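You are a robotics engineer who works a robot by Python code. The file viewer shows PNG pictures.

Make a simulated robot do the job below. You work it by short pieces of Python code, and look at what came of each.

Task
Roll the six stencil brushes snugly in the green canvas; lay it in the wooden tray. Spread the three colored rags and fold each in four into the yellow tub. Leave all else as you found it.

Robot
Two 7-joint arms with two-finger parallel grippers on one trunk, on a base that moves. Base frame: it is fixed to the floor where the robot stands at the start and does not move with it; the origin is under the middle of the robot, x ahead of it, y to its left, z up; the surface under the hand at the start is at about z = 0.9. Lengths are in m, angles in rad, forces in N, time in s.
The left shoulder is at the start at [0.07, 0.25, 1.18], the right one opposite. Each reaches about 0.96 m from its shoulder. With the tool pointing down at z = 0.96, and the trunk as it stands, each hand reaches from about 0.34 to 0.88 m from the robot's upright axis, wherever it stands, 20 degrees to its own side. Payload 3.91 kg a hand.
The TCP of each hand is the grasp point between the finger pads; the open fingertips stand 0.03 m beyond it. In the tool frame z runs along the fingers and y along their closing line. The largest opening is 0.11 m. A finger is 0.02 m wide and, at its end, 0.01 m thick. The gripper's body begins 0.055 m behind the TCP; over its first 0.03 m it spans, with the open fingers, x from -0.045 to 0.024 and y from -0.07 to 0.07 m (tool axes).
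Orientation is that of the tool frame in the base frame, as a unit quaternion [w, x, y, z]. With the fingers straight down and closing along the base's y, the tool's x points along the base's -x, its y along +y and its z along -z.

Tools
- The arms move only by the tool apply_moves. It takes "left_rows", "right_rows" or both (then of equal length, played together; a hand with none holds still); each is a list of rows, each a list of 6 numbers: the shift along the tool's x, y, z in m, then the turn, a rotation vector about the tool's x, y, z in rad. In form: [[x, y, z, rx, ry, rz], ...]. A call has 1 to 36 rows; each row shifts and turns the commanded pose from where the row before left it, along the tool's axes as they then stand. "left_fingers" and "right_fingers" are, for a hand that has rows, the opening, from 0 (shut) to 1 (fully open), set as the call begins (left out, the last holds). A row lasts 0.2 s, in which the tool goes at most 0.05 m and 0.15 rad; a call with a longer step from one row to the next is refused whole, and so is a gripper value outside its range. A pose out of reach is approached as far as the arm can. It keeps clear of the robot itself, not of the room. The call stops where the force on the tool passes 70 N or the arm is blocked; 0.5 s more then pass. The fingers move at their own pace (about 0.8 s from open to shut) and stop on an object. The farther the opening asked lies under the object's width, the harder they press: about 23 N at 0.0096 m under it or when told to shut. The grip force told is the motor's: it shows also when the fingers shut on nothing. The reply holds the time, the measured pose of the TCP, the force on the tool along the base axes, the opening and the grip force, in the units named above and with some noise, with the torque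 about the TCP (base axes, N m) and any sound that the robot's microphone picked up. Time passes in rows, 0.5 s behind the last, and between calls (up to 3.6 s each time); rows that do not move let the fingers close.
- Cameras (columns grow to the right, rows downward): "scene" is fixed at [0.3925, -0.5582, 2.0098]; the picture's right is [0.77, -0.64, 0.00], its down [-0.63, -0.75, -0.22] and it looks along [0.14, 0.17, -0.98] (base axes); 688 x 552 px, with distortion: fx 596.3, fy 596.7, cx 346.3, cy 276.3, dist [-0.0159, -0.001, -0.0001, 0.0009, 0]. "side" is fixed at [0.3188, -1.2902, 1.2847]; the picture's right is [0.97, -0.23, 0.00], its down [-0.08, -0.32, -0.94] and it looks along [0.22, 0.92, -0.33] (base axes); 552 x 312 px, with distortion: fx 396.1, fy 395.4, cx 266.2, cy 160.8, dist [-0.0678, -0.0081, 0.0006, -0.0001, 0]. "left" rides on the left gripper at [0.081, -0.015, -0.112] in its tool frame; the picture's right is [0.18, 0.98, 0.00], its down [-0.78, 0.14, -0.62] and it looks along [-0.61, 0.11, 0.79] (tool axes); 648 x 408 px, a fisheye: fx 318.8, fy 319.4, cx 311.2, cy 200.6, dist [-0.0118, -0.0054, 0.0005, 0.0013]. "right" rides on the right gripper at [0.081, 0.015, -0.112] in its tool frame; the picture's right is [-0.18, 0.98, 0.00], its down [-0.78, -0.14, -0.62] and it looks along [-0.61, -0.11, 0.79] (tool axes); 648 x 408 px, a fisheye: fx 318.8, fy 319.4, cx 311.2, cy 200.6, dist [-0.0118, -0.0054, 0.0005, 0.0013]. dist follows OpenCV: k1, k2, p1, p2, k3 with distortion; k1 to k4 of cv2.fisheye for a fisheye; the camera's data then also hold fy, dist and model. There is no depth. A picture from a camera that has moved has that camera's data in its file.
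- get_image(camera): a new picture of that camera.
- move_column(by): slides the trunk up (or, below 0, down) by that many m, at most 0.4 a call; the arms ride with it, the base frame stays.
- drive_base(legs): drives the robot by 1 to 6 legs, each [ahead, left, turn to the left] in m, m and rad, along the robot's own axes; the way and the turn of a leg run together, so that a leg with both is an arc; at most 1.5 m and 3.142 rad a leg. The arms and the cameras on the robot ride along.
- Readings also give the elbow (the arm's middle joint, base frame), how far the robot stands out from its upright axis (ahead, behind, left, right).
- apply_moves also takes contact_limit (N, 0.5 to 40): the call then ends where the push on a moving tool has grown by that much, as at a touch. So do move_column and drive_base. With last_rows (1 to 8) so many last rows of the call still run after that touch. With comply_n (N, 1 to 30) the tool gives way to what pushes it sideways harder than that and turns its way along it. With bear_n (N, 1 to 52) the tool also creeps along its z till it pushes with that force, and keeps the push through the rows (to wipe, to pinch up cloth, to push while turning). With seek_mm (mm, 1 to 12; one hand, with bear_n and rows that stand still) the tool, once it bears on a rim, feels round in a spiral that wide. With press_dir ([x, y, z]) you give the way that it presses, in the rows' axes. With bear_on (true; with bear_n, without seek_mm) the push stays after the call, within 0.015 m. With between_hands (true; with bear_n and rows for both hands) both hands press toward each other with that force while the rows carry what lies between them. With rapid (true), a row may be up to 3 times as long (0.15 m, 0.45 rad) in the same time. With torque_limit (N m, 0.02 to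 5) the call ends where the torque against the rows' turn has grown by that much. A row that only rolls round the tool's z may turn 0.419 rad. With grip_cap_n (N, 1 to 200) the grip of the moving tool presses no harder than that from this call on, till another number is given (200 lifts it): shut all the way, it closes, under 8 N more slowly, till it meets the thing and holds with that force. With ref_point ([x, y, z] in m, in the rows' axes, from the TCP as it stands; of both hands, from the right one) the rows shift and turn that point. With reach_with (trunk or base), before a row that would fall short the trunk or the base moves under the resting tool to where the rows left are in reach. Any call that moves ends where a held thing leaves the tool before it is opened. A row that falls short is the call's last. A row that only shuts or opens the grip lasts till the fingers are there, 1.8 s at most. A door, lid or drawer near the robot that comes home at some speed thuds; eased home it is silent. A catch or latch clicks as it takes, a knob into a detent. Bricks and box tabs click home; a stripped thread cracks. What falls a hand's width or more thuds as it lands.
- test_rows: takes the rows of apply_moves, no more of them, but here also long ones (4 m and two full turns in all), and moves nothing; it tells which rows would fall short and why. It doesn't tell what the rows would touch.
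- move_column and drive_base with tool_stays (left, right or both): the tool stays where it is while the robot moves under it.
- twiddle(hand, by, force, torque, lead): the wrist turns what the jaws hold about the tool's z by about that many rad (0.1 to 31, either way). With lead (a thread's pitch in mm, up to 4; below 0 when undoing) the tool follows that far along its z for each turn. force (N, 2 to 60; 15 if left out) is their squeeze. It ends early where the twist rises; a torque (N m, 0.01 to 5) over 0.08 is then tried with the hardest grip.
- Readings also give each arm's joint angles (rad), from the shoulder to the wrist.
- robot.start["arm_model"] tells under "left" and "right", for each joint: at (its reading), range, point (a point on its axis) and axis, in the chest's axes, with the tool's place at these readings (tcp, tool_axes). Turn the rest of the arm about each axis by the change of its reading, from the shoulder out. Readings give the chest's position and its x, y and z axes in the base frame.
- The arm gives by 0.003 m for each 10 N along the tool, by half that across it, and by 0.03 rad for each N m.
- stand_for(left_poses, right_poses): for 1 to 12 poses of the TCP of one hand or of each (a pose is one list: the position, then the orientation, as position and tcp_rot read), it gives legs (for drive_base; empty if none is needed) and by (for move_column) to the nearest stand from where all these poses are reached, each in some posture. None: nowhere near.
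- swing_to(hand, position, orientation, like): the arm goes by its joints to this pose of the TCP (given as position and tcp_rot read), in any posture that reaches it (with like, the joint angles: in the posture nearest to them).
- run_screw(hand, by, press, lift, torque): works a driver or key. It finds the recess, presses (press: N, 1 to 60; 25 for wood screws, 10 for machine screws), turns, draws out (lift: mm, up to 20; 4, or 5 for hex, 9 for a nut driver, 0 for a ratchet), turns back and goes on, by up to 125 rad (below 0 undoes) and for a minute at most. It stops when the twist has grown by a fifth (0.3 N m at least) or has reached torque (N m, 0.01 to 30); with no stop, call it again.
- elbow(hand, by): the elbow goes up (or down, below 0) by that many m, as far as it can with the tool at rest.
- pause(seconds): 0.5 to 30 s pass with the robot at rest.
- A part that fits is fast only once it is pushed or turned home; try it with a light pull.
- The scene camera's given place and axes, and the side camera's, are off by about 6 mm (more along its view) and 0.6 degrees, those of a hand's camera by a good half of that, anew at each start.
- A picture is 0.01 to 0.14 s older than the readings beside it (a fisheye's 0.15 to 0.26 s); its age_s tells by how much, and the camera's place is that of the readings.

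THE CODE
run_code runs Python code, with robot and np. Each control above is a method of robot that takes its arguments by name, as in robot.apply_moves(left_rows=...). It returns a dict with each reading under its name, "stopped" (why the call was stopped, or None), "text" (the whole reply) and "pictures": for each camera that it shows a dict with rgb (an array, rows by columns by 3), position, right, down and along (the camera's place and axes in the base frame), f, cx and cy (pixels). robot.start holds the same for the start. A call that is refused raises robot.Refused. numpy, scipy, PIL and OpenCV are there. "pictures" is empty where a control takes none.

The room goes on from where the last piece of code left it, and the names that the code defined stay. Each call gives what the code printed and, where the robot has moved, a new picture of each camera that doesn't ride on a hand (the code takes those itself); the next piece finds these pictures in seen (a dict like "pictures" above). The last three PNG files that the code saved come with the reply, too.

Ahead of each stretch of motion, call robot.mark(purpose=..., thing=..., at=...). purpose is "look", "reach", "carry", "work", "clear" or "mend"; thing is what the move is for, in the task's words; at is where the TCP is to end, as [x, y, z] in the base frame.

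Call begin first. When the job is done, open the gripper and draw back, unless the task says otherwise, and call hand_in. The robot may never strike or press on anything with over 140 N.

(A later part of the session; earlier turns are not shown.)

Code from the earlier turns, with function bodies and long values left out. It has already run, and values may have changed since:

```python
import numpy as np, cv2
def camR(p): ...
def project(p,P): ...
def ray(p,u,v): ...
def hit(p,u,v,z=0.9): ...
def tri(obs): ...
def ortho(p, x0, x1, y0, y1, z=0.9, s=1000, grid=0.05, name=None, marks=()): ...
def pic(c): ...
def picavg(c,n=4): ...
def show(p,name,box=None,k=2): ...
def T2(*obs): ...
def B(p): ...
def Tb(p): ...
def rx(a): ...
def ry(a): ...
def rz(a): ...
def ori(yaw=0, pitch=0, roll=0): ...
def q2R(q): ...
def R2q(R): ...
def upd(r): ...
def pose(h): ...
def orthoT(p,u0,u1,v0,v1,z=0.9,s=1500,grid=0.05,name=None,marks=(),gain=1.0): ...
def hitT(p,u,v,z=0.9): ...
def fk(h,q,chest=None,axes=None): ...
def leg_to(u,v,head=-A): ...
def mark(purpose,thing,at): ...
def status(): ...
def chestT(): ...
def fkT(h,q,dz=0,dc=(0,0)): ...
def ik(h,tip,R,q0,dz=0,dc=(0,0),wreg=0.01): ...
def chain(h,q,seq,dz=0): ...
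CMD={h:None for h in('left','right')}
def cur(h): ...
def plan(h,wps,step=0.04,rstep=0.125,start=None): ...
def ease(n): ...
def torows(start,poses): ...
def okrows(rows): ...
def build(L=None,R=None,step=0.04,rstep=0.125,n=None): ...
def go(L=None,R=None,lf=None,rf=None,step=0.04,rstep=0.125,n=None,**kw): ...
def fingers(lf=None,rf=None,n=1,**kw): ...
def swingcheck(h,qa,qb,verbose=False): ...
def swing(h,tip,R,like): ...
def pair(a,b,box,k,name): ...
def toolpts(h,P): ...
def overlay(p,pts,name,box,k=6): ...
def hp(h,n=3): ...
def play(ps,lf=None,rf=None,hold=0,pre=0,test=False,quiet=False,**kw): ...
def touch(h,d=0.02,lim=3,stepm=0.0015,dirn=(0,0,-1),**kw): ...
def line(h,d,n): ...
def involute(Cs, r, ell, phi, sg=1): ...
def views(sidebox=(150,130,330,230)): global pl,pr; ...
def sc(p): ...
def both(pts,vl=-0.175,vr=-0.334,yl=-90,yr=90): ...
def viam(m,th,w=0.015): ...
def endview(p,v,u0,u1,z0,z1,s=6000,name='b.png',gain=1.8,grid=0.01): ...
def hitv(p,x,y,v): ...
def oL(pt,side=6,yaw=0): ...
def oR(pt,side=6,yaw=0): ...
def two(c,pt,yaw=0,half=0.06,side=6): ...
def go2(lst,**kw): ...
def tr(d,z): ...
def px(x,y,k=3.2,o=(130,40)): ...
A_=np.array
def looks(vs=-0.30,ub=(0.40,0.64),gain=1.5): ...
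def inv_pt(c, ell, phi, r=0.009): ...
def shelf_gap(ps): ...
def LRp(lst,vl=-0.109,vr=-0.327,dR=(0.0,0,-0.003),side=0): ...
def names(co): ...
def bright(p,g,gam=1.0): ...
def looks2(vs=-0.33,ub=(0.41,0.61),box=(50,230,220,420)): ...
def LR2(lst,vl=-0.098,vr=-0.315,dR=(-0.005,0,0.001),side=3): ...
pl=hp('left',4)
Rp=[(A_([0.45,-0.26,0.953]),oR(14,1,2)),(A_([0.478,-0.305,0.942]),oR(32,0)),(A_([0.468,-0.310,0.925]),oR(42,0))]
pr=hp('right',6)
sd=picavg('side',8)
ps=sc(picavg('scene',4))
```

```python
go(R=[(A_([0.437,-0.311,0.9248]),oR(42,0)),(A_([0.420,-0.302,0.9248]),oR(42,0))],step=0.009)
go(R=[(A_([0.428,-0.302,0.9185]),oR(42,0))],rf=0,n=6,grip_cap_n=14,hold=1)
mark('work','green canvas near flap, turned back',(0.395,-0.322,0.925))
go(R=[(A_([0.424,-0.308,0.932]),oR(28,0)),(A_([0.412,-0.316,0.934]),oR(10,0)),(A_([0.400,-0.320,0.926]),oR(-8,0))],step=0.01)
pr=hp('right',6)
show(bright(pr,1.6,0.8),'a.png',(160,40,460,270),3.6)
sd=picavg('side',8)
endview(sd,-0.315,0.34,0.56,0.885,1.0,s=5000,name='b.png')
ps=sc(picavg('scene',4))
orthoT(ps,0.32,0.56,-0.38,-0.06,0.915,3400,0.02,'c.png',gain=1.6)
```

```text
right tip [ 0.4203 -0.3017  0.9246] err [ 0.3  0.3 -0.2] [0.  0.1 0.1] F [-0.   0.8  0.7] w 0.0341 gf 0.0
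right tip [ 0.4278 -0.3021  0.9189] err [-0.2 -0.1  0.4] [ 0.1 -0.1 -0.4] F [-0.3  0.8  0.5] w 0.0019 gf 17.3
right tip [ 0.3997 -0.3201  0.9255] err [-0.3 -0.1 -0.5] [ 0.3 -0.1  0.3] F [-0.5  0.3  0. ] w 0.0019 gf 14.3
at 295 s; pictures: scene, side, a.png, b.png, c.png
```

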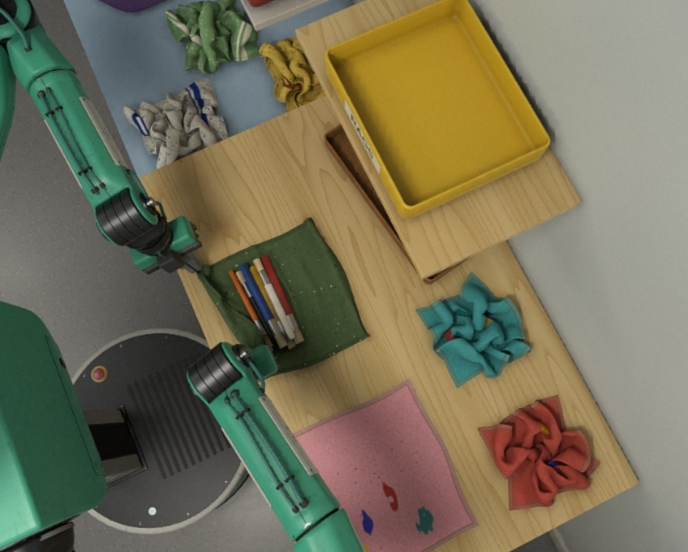

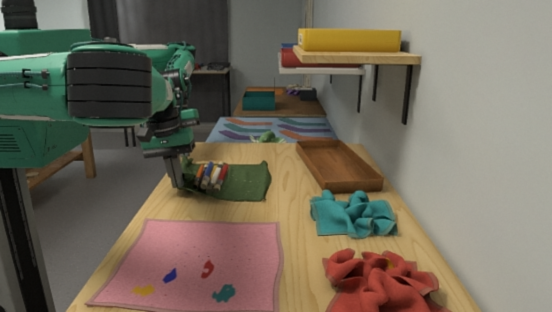

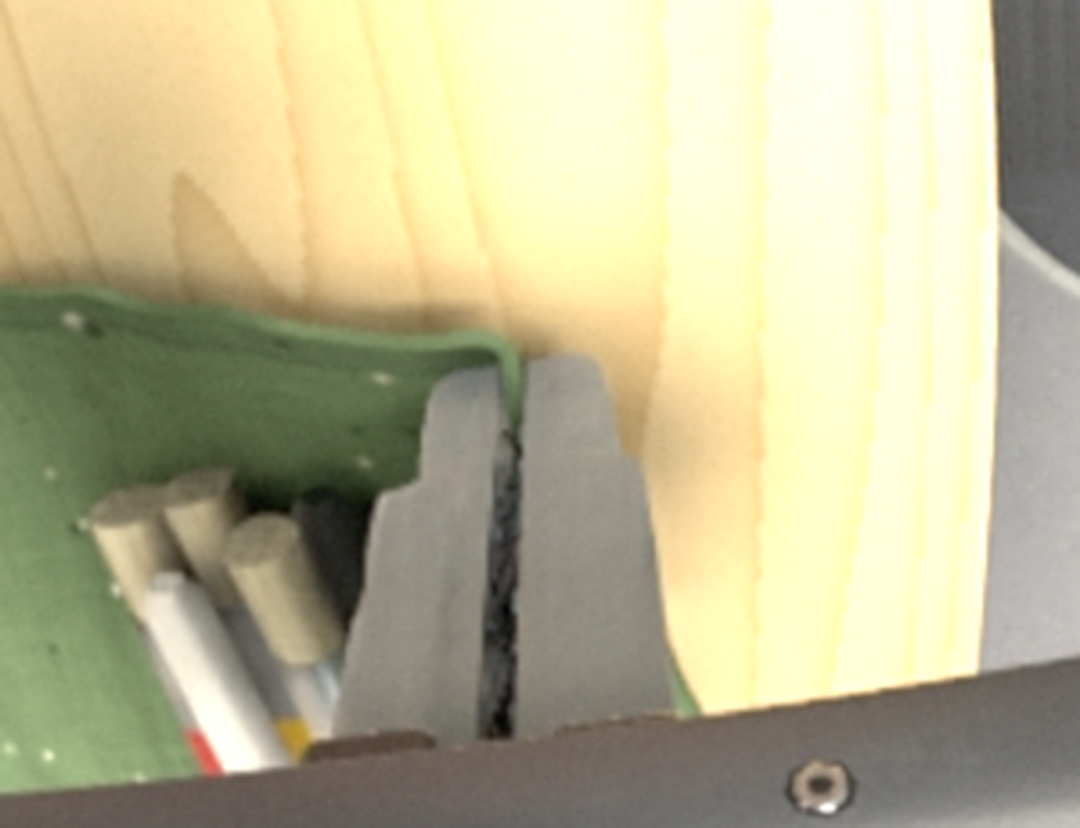

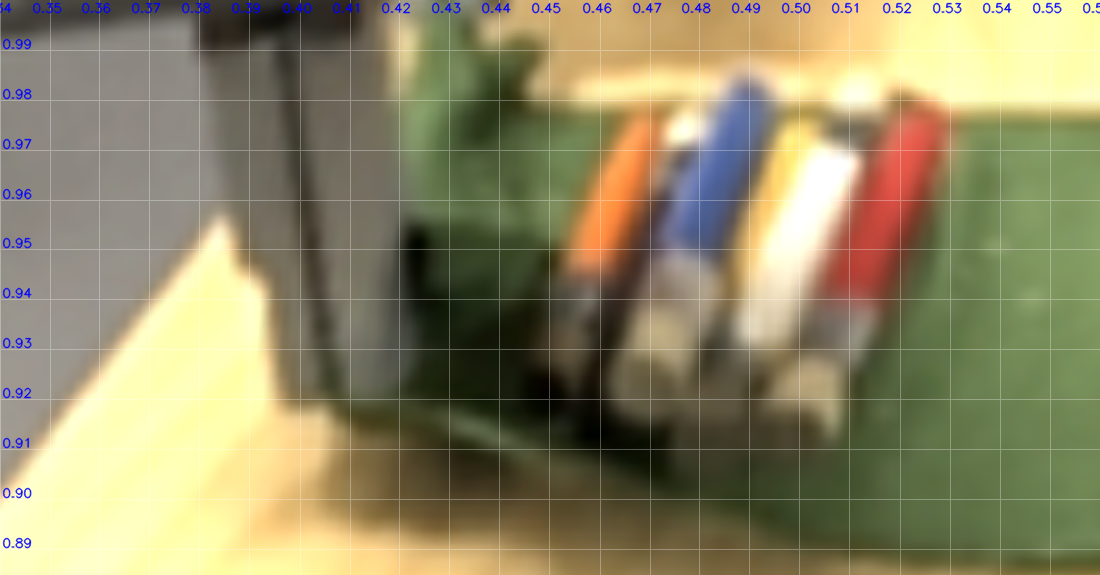

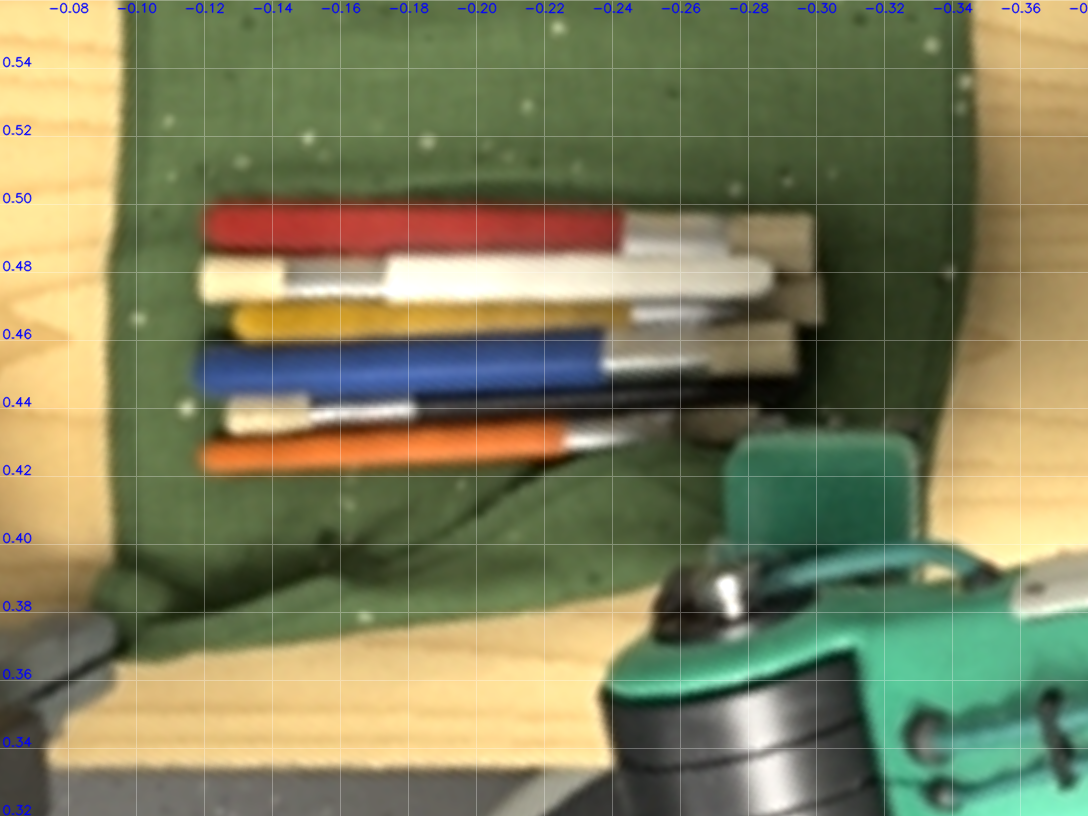

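```python
Rp=[(A_([0.399,-0.308,0.908]),oR(-4,0)),(A_([0.385,-0.296,0.907]),oR(-2,0)),(A_([0.345,-0.296,0.907]),oR(0,0))]
go(R=Rp,test=True)
go(R=[(A_([0.400,-0.319,0.910]),oR(-6,0))],n=2)
go(R=Rp,rf=0.012,step=0.01)
pr=hp('right',6)
show(bright(pr,1.6,0.8),'a.png',(130,40,460,270),3.3)
sd=picavg('side',8)
endview(sd,-0.315,0.31,0.53,0.885,1.0,s=5000,name='b.png')
ps=sc(picavg('scene',4))
orthoT(ps,0.30,0.56,-0.38,-0.06,0.915,3400,0.02,'c.png',gain=1.6)
```

```text
every row is in reach
right tip [ 0.4004 -0.3189  0.9098] err [ 0.4  0.1 -0.2] [-0.4  0.1 -0.1] F [-0.6 -0.2  0.2] w 0.0019 gf 14.2
right tip [ 0.3448 -0.2962  0.907 ] err [-0.2 -0.2  0. ] [ 0.2 -0.3 -0. ] F [-0.4 -0.2  0.4] w 0.012 gf 0.1
at 297 s; pictures: scene, side, a.png, b.png, c.png
```

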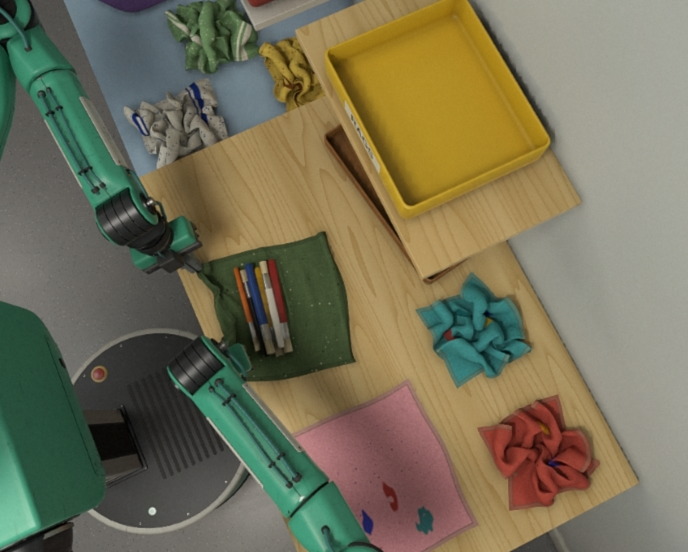

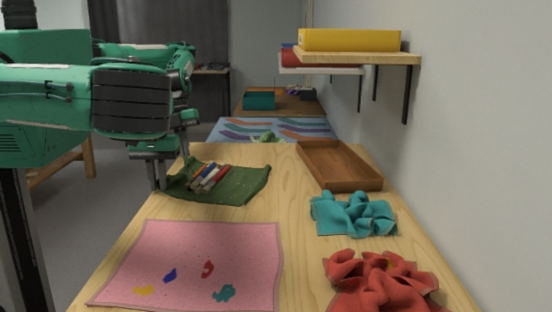

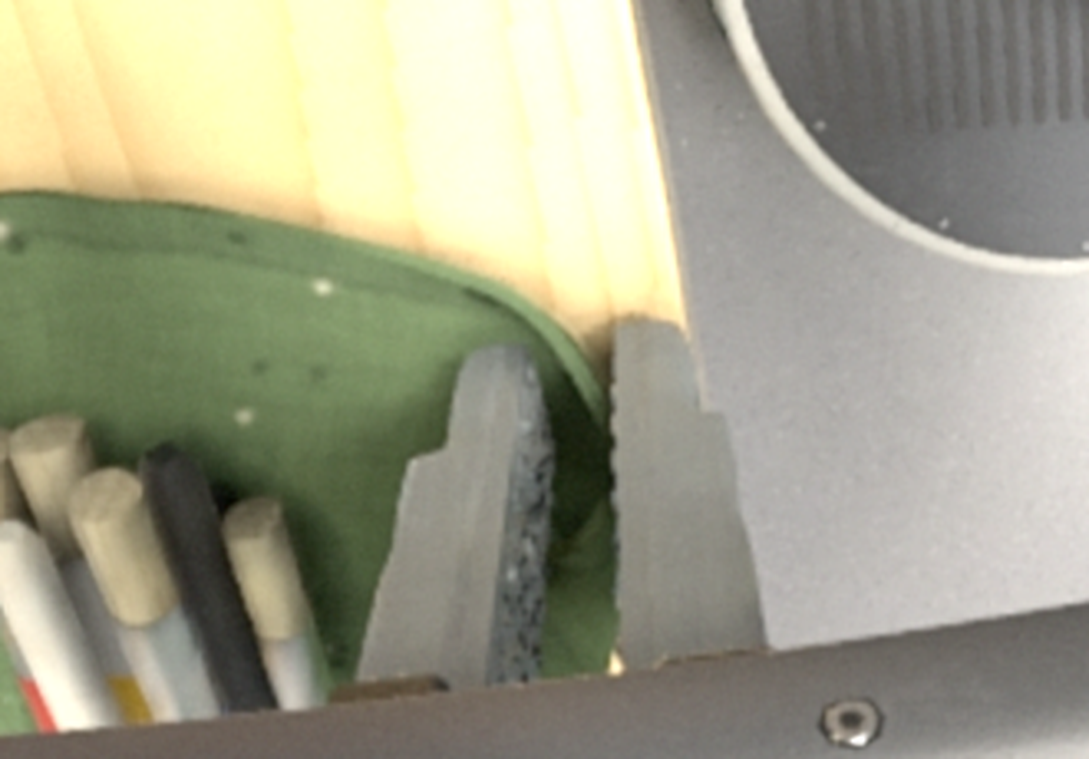

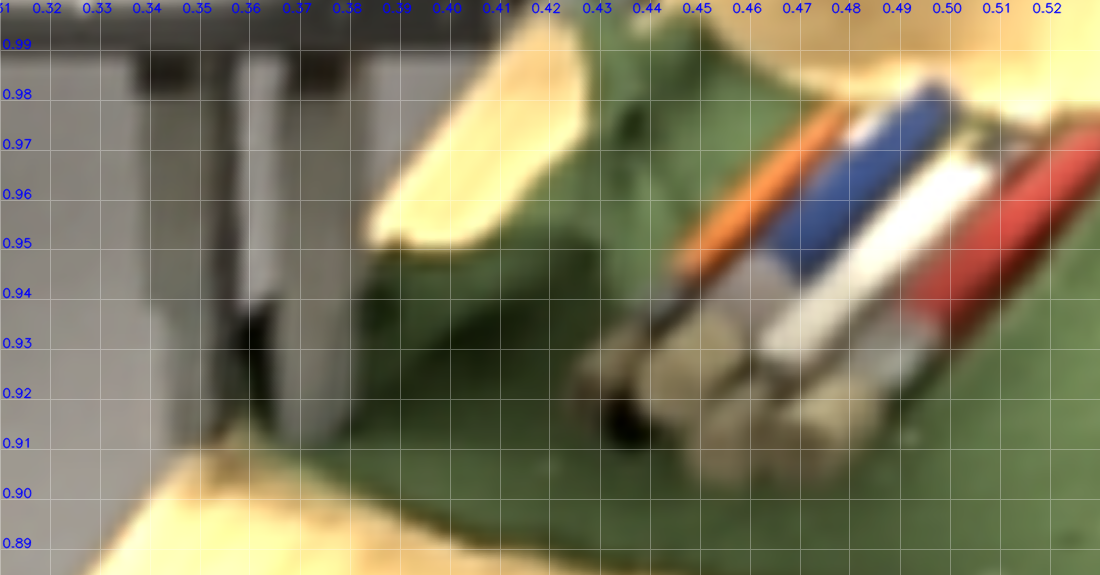

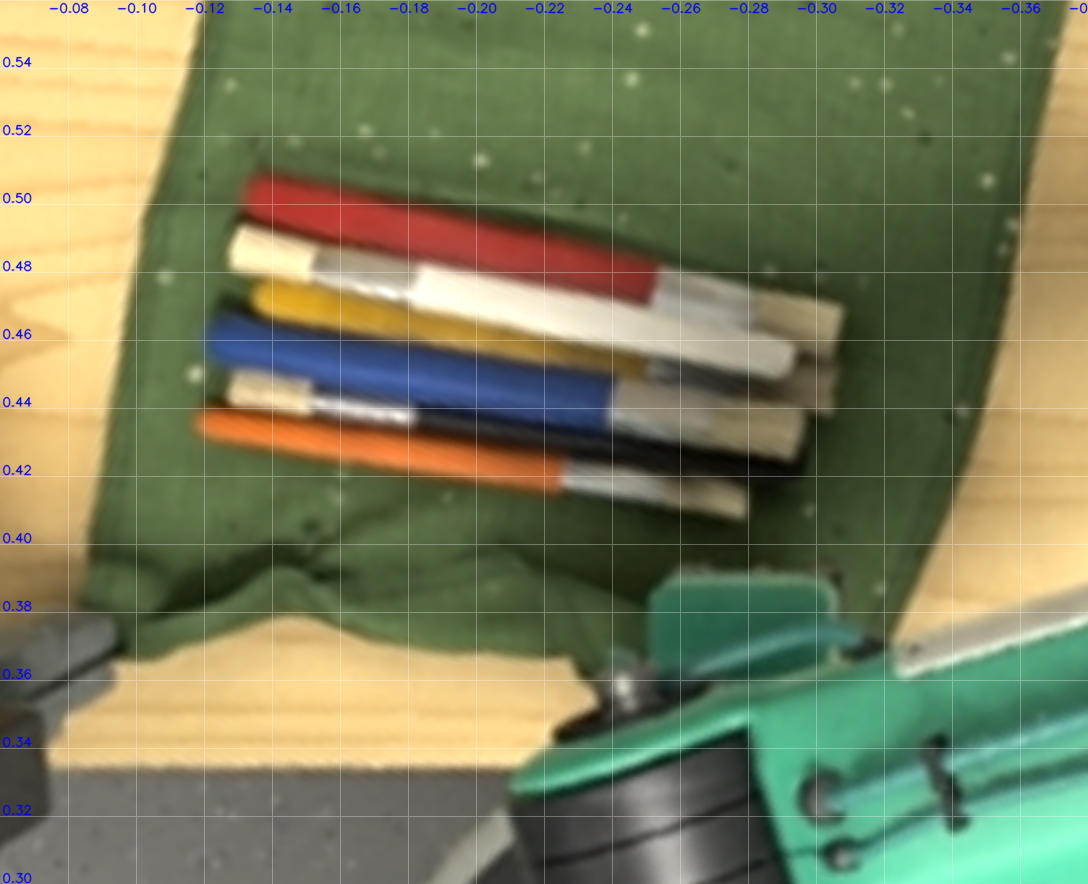

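```python
mark('reach','orange stencil brush',(0.415,-0.198,0.93))
go(R=[(A_([0.343,-0.297,0.925]),oR(0,0)),(A_([0.35,-0.29,0.955]),oR(0,1,-1)),(A_([0.39,-0.235,0.955]),oR(0,3,-5)),(A_([0.413,-0.20,0.938]),oR(0,4,-8))],rf=0.014)
pr=hp('right',6)
orthoT(pr,0.34,0.53,-0.31,-0.08,0.909,4800,0.01,'a.png',gain=1.3)
sd=picavg('side',6)
endview(sd,-0.29,0.33,0.53,0.88,1.0,s=5500,name='b.png')
```

```text
right tip [ 0.4136 -0.1993  0.9379] err [ 0.6  0.7 -0.1] [-0.1  0.2  0.2] F [-0.7  0.3  0.6] w 0.015 gf 0.0
at 299 s; pictures: scene, side, a.png, b.png
```

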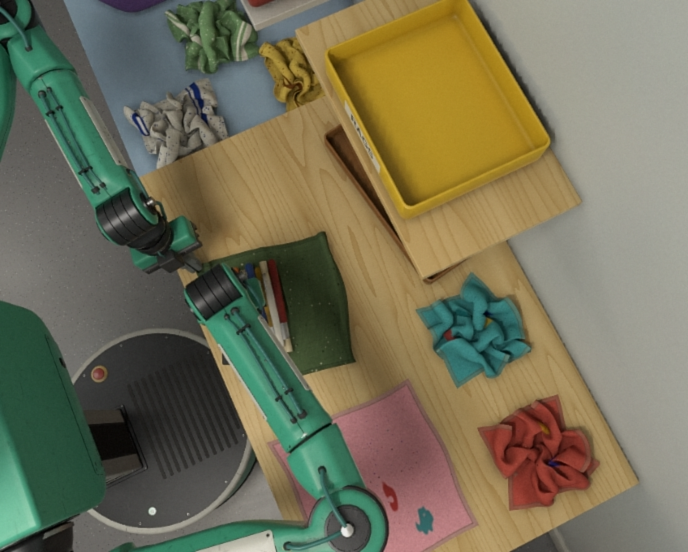

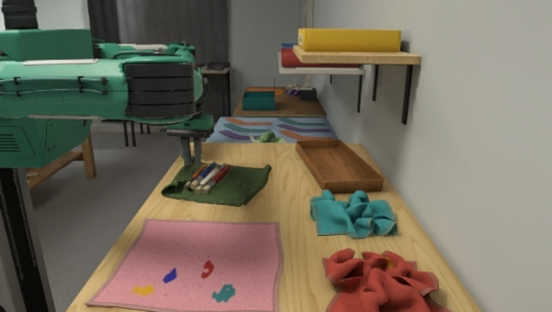

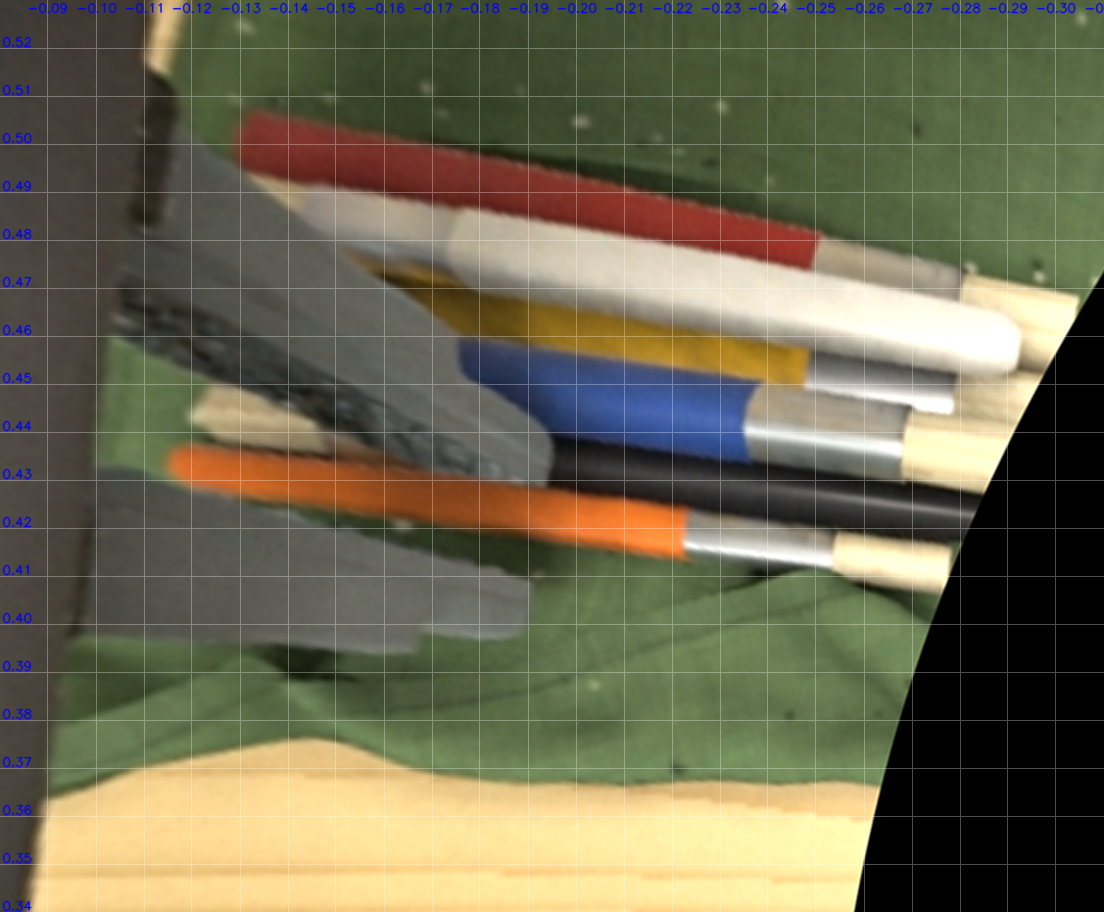

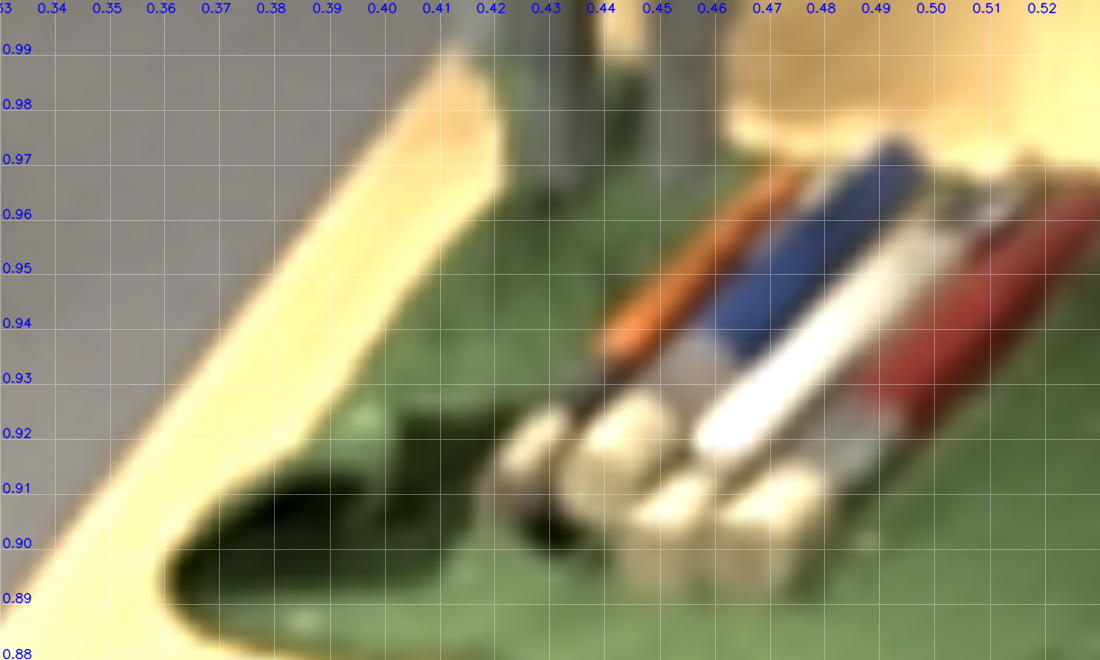

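```python
nP=A_([np.cos(np.radians(8)),-np.sin(np.radians(8)),0])   # across the pile, forward
mark('work','orange stencil brush, rolled free',(0.39,-0.186,0.913))
go(R=[(A_([0.4112,-0.188,0.9175]),oR(0,2,-8))],n=2)
r=touch('right',0.007,1.0,0.0007)
p=pose('right')[0]; print(p)
r=play({'right':line('right',-0.02*nP,5)})
pr=hp('right',6)
orthoT(pr,0.34,0.53,-0.31,-0.08,0.909,4800,0.01,'a.png',gain=1.3)
sd=picavg('side',6)
endview(sd,-0.29,0.33,0.53,0.88,1.0,s=5500,name='b.png')
```

```text
right tip [ 0.4106 -0.1883  0.917 ] err [-0.6 -0.3 -0.5] [ 0.2 -0.1 -0.3] F [-0.3 -0.1  0.1] w 0.015 gf 0.0
right tip [ 0.4106 -0.1879  0.9139] err [0.  0.3 3.9] [0. 0. 0.] F [-0.8 -0.   0.2] w 0.015 gf 0.2
STOP: stopped in row 7 (right hand): the force on the tool changed by as much as was asked; the commanded pose now lies on the row's line, as far along as the tool got ["stopped in row 7 (right hand): the force on the tool changed by as much as was asked; the commanded pose now lies on the row's line, as far along as the tool got"]
[ 0.41060518 -0.18794866  0.91392136]
right tip [ 0.391  -0.1855  0.9137] err [ 0.2 -0.3 -0.2] [0. 0. 0.] F [-0.6 -0.2  0.4] w 0.015 gf 0.1
at 303 s; pictures: scene, side, a.png, b.png
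```

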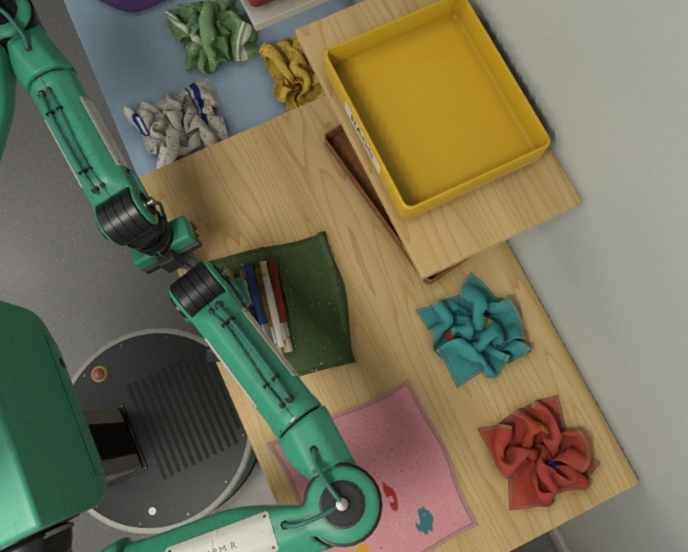

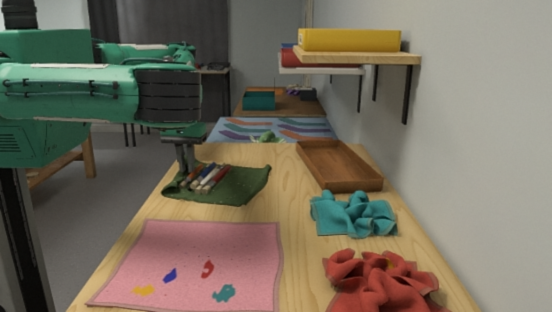

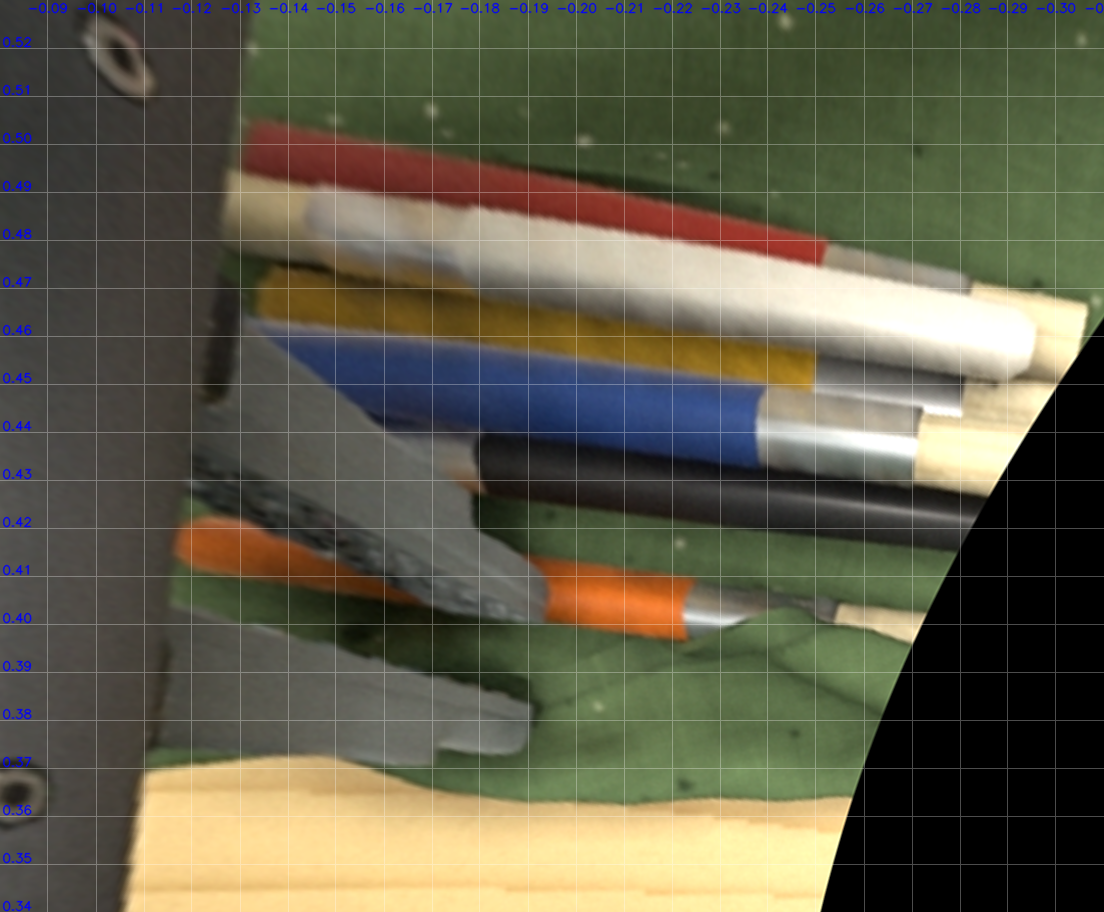

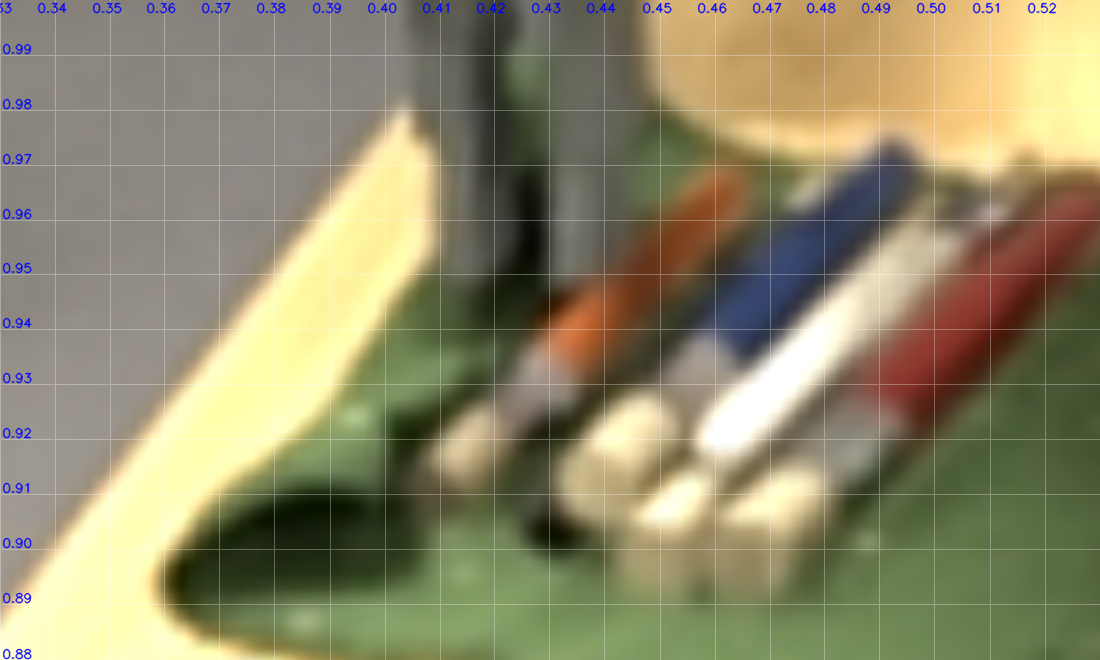

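```python
mark('reach','orange stencil brush',(0.4072,-0.187,0.9048))
go(R=[(A_([0.393,-0.186,0.917]),oR(0,1,-8)),(A_([0.4068,-0.187,0.917]),oR(0,0,-8)),(A_([0.4072,-0.187,0.9050]),oR(0,0,-8))],rf=0.0185,step=0.007)
r=fingers(rf=0,n=1,grip_cap_n=14)
mark('carry','orange stencil brush',(0.459,-0.196,0.931))
go(R=[(A_([0.409,-0.187,0.925]),oR(0,0,-8)),(A_([0.428,-0.191,0.940]),oR(0,0,-9)),(A_([0.455,-0.196,0.941]),oR(0,0,-10))],step=0.014)
pr=hp('right',6)
orthoT(pr,0.36,0.53,-0.31,-0.10,0.92,5200,0.01,'a.png',gain=1.3)
sd=picavg('side',6)
endview(sd,-0.29,0.35,0.55,0.88,1.0,s=5500,name='b.png')
pl=hp('left',4)
show(bright(pl,1.6,0.9),'c.png',(300,100,520,280),4.5)
```

```text
right tip [ 0.4069 -0.1871  0.9051] err [-0.3 -0.1  0.1] [-0.2  0.3  0.1] F [-0.7  0.4  0.2] w 0.0189 gf 0.0
right tip [ 0.4077 -0.1869  0.9055] err [0.8 0.3 0.4] [ 0.3  0.  -0. ] F [-0.4 -0.   0.5] w 0.0126 gf 13.7
right tip [ 0.4547 -0.196   0.9408] err [-0.3 -0.  -0.2] [-0.2  0.1  0.2] F [-0.9 -0.   0.1] w 0.0126 gf 13.6
at 307 s; pictures: scene, side, a.png, b.png, c.png
```

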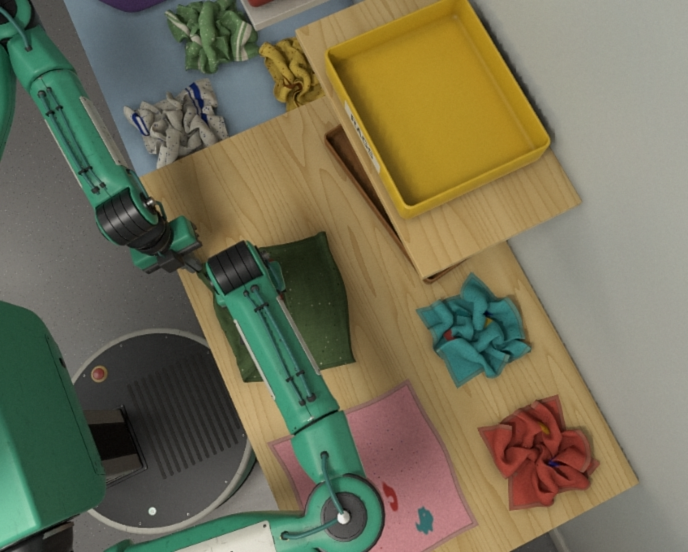

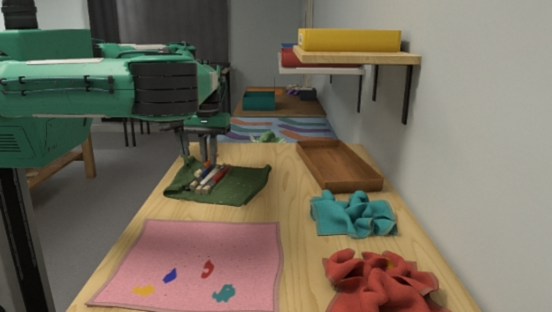

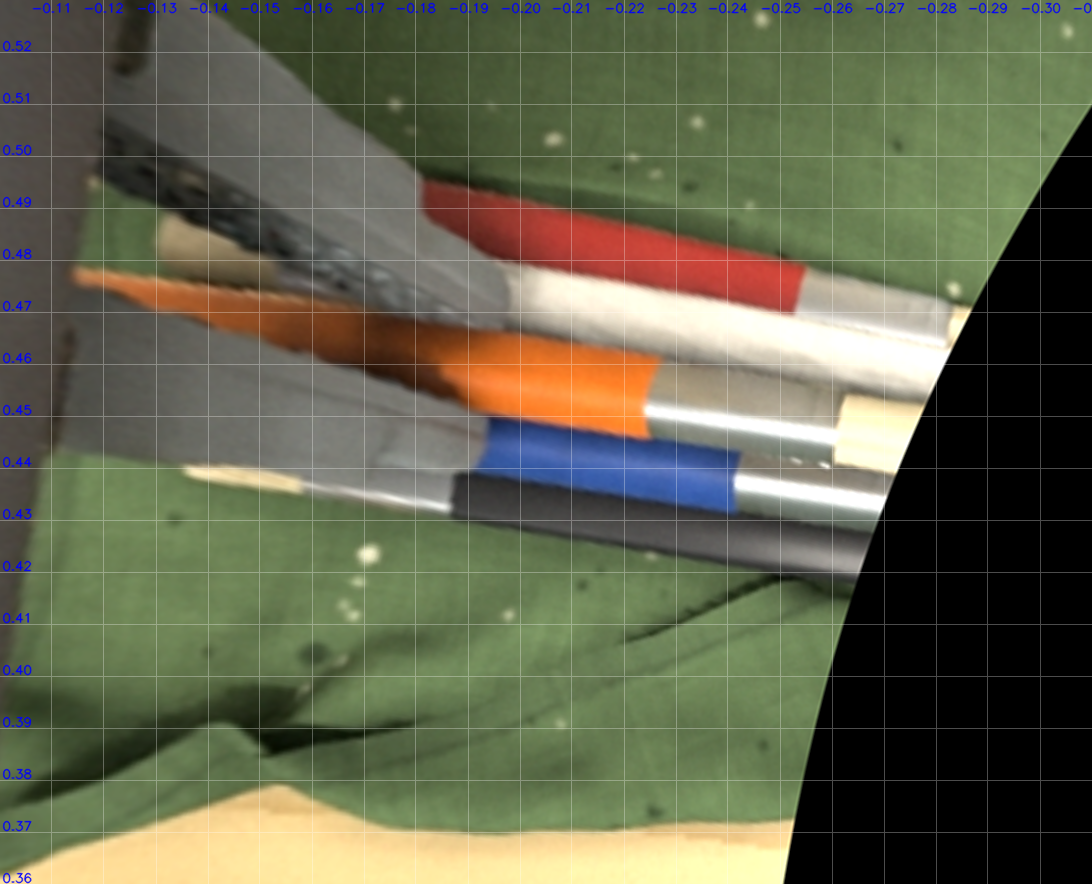

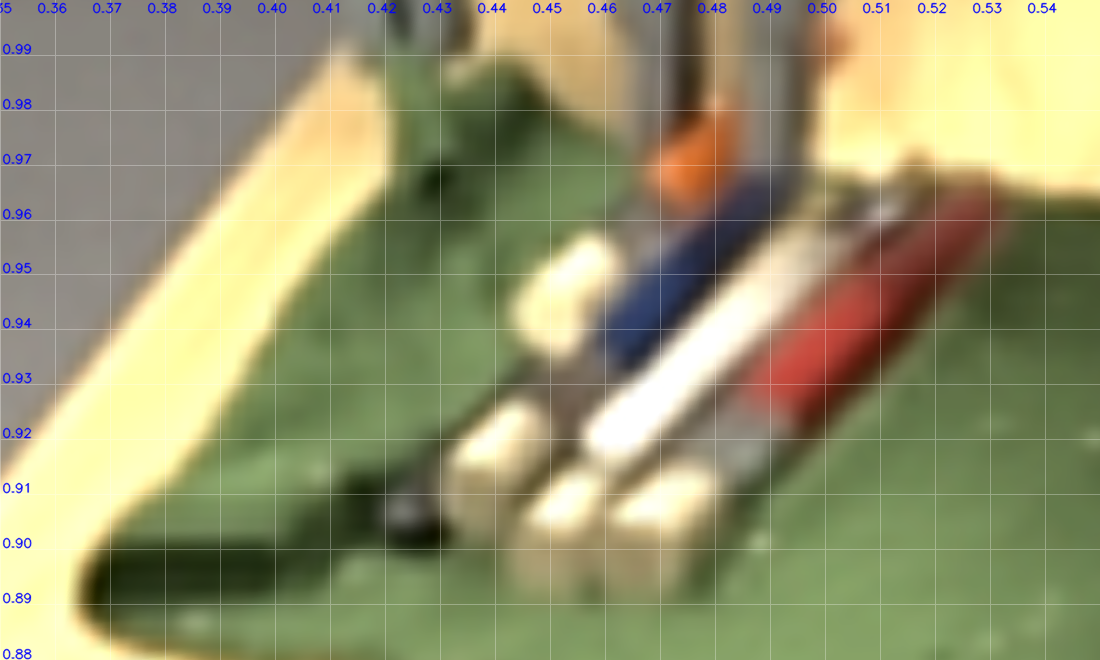

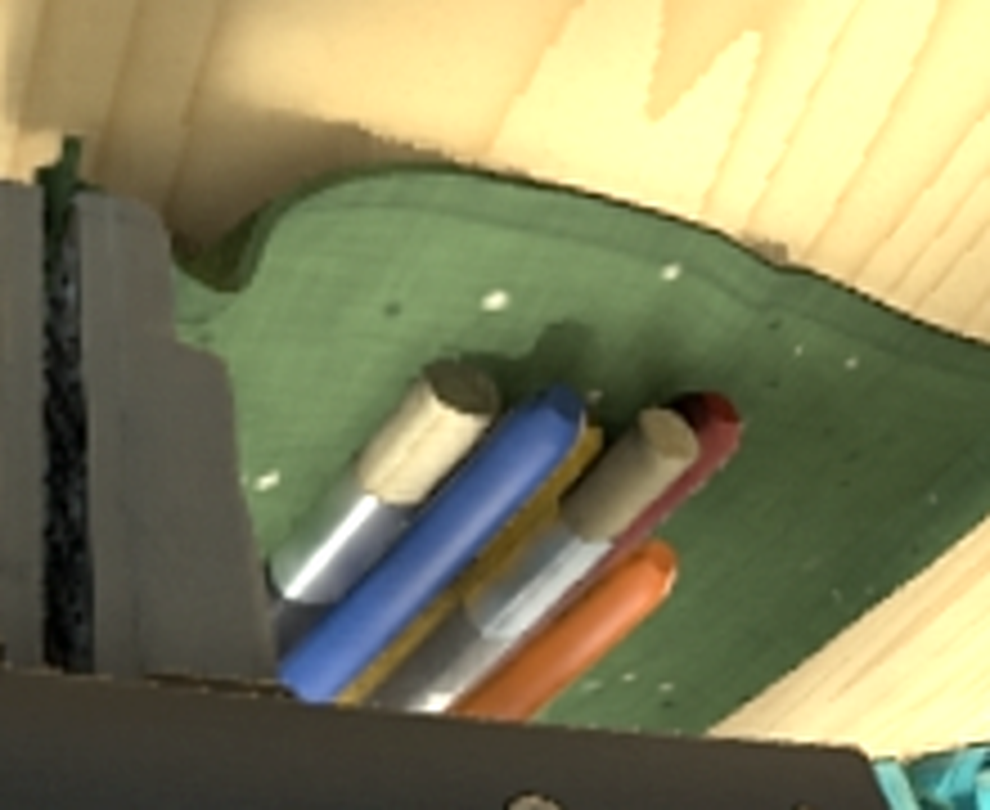

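```python
go(R=[(A_([0.4585,-0.198,0.936]),oR(0,0,-9.5)),(A_([0.4585,-0.198,0.9305]),oR(0,0,-9.5))],step=0.004)
mark('reach','black stencil brush',(0.416,-0.21,0.93))
go(R=[(A_([0.4583,-0.198,0.944]),oR(0,0,-9.5)),(A_([0.435,-0.205,0.945]),oR(0,0,-9)),(A_([0.416,-0.208,0.934]),oR(0,0,-8))],rf=0.018,pre=2,step=0.012)
pr=hp('right',6)
orthoT(pr,0.36,0.53,-0.31,-0.10,0.91,5200,0.01,'a.png',gain=1.3)
sd=picavg('side',6)
endview(sd,-0.29,0.35,0.55,0.88,1.0,s=5500,name='b.png')
pl=hp('left',4)
show(bright(pl,1.6,0.9),'c.png',(300,100,520,280),4.5)
```

```text
right tip [ 0.4581 -0.198   0.9304] err [-0.4 -0.  -0.1] [-0.2  0.1 -0.3] F [-0.5 -0.   0. ] w 0.0126 gf 13.3
right tip [ 0.4165 -0.2077  0.934 ] err [0.5 0.3 0. ] [ 0.3 -0.3  0.3] F [-0.4  0.2  0. ] w 0.0178 gf 0.1
at 310 s; pictures: scene, side, a.png, b.png, c.png
```

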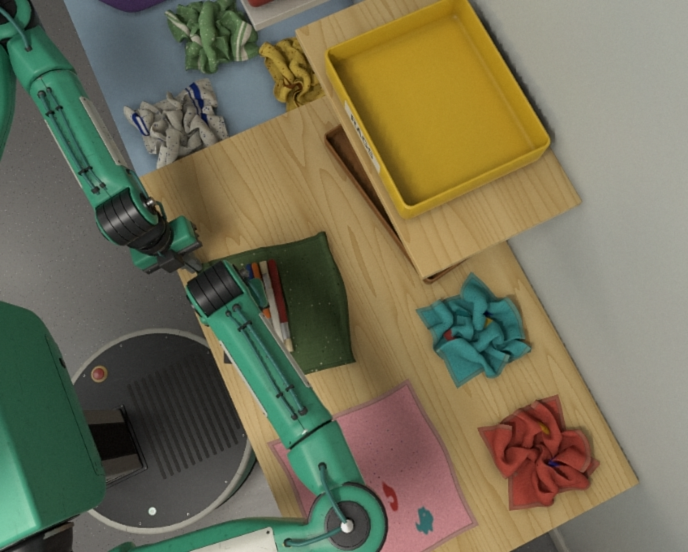

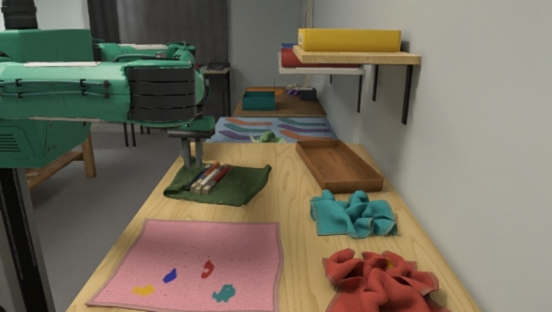

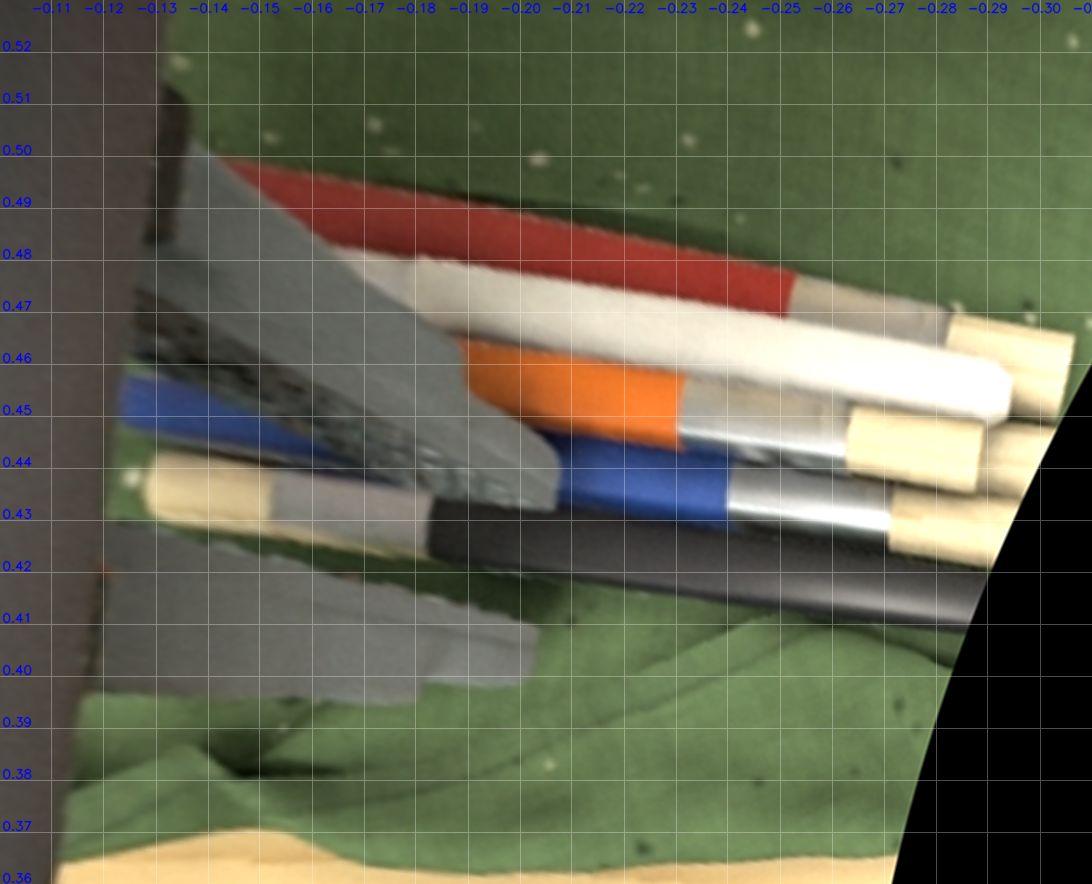

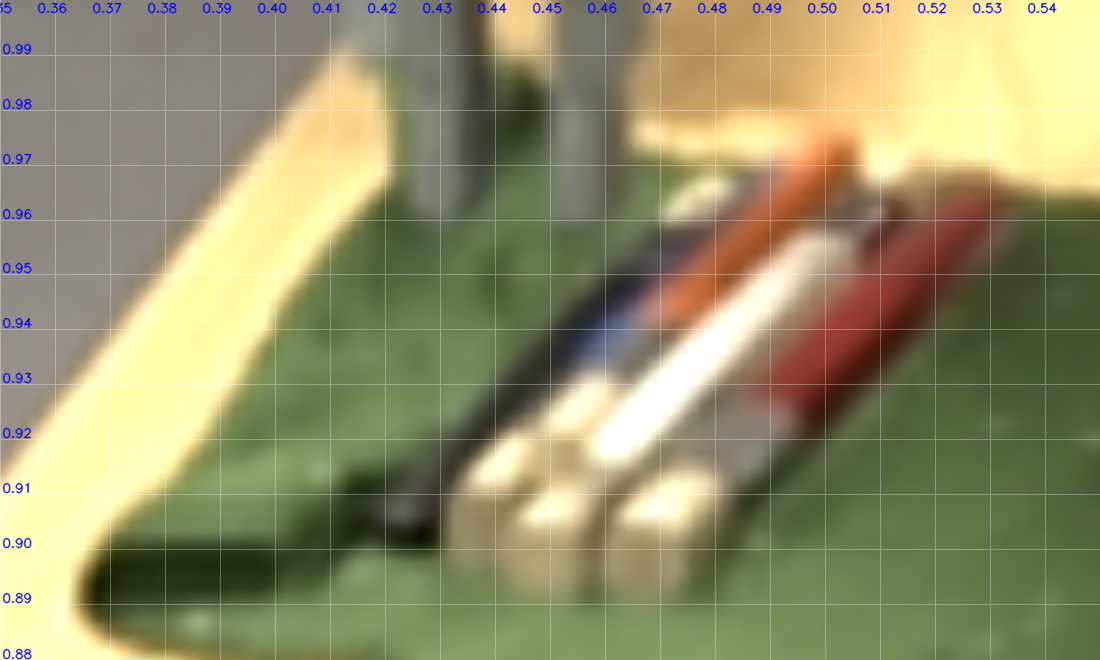

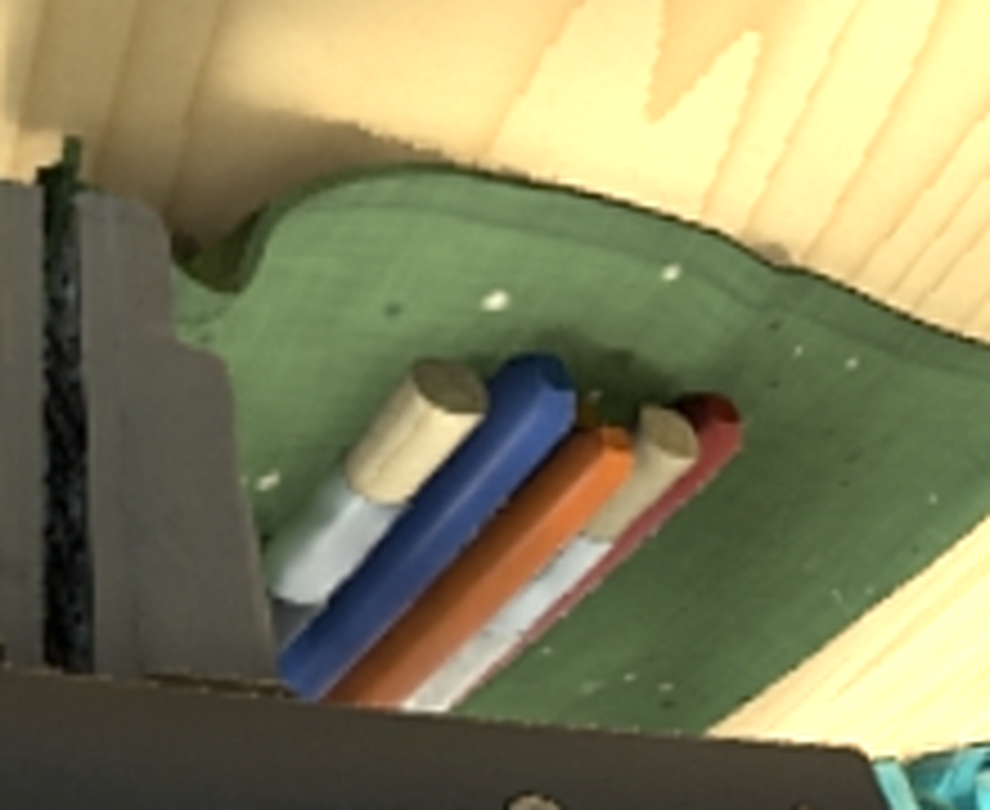

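```python
mark('work','black stencil brush, rolled free',(0.392,-0.2,0.914))
go(R=[(A_([0.4112,-0.203,0.917]),oR(0,0,-7.5))],n=3)
r=touch('right',0.006,1.0,0.0007)
r=play({'right':line('right',-0.019*nP,5)})
pr=hp('right',6)
orthoT(pr,0.36,0.53,-0.31,-0.10,0.909,5200,0.01,'a.png',gain=1.3)
sd=picavg('side',6)
endview(sd,-0.29,0.35,0.55,0.88,1.0,s=5500,name='b.png')
pl=hp('left',4)
show(bright(pl,1.6,0.9),'c.png',(300,100,520,280),4.5)
```

```text
right tip [ 0.4108 -0.2033  0.916 ] err [-0.4 -0.3 -1. ] [-0.2  0.1 -0.3] F [-0.7 -0.2  0.3] w 0.0178 gf 0.1
right tip [ 0.4113 -0.2033  0.9126] err [0.5 0.  2.6] [0. 0. 0.] F [-1.   0.2  0.5] w 0.0178 gf 0.1
STOP: stopped in row 8 (right hand): the force on the tool changed by as much as was asked; the commanded pose now lies on the row's line, as far along as the tool got ["stopped in row 8 (right hand): the force on the tool changed by as much as was asked; the commanded pose now lies on the row's line, as far along as the tool got"]
right tip [ 0.3923 -0.2013  0.9127] err [-0.2 -0.7  0.1] [ 0.  -0.2  0. ] F [-0.7  0.2  0.1] w 0.0178 gf 0.0
at 314 s; pictures: scene, side, a.png, b.png, c.png
```

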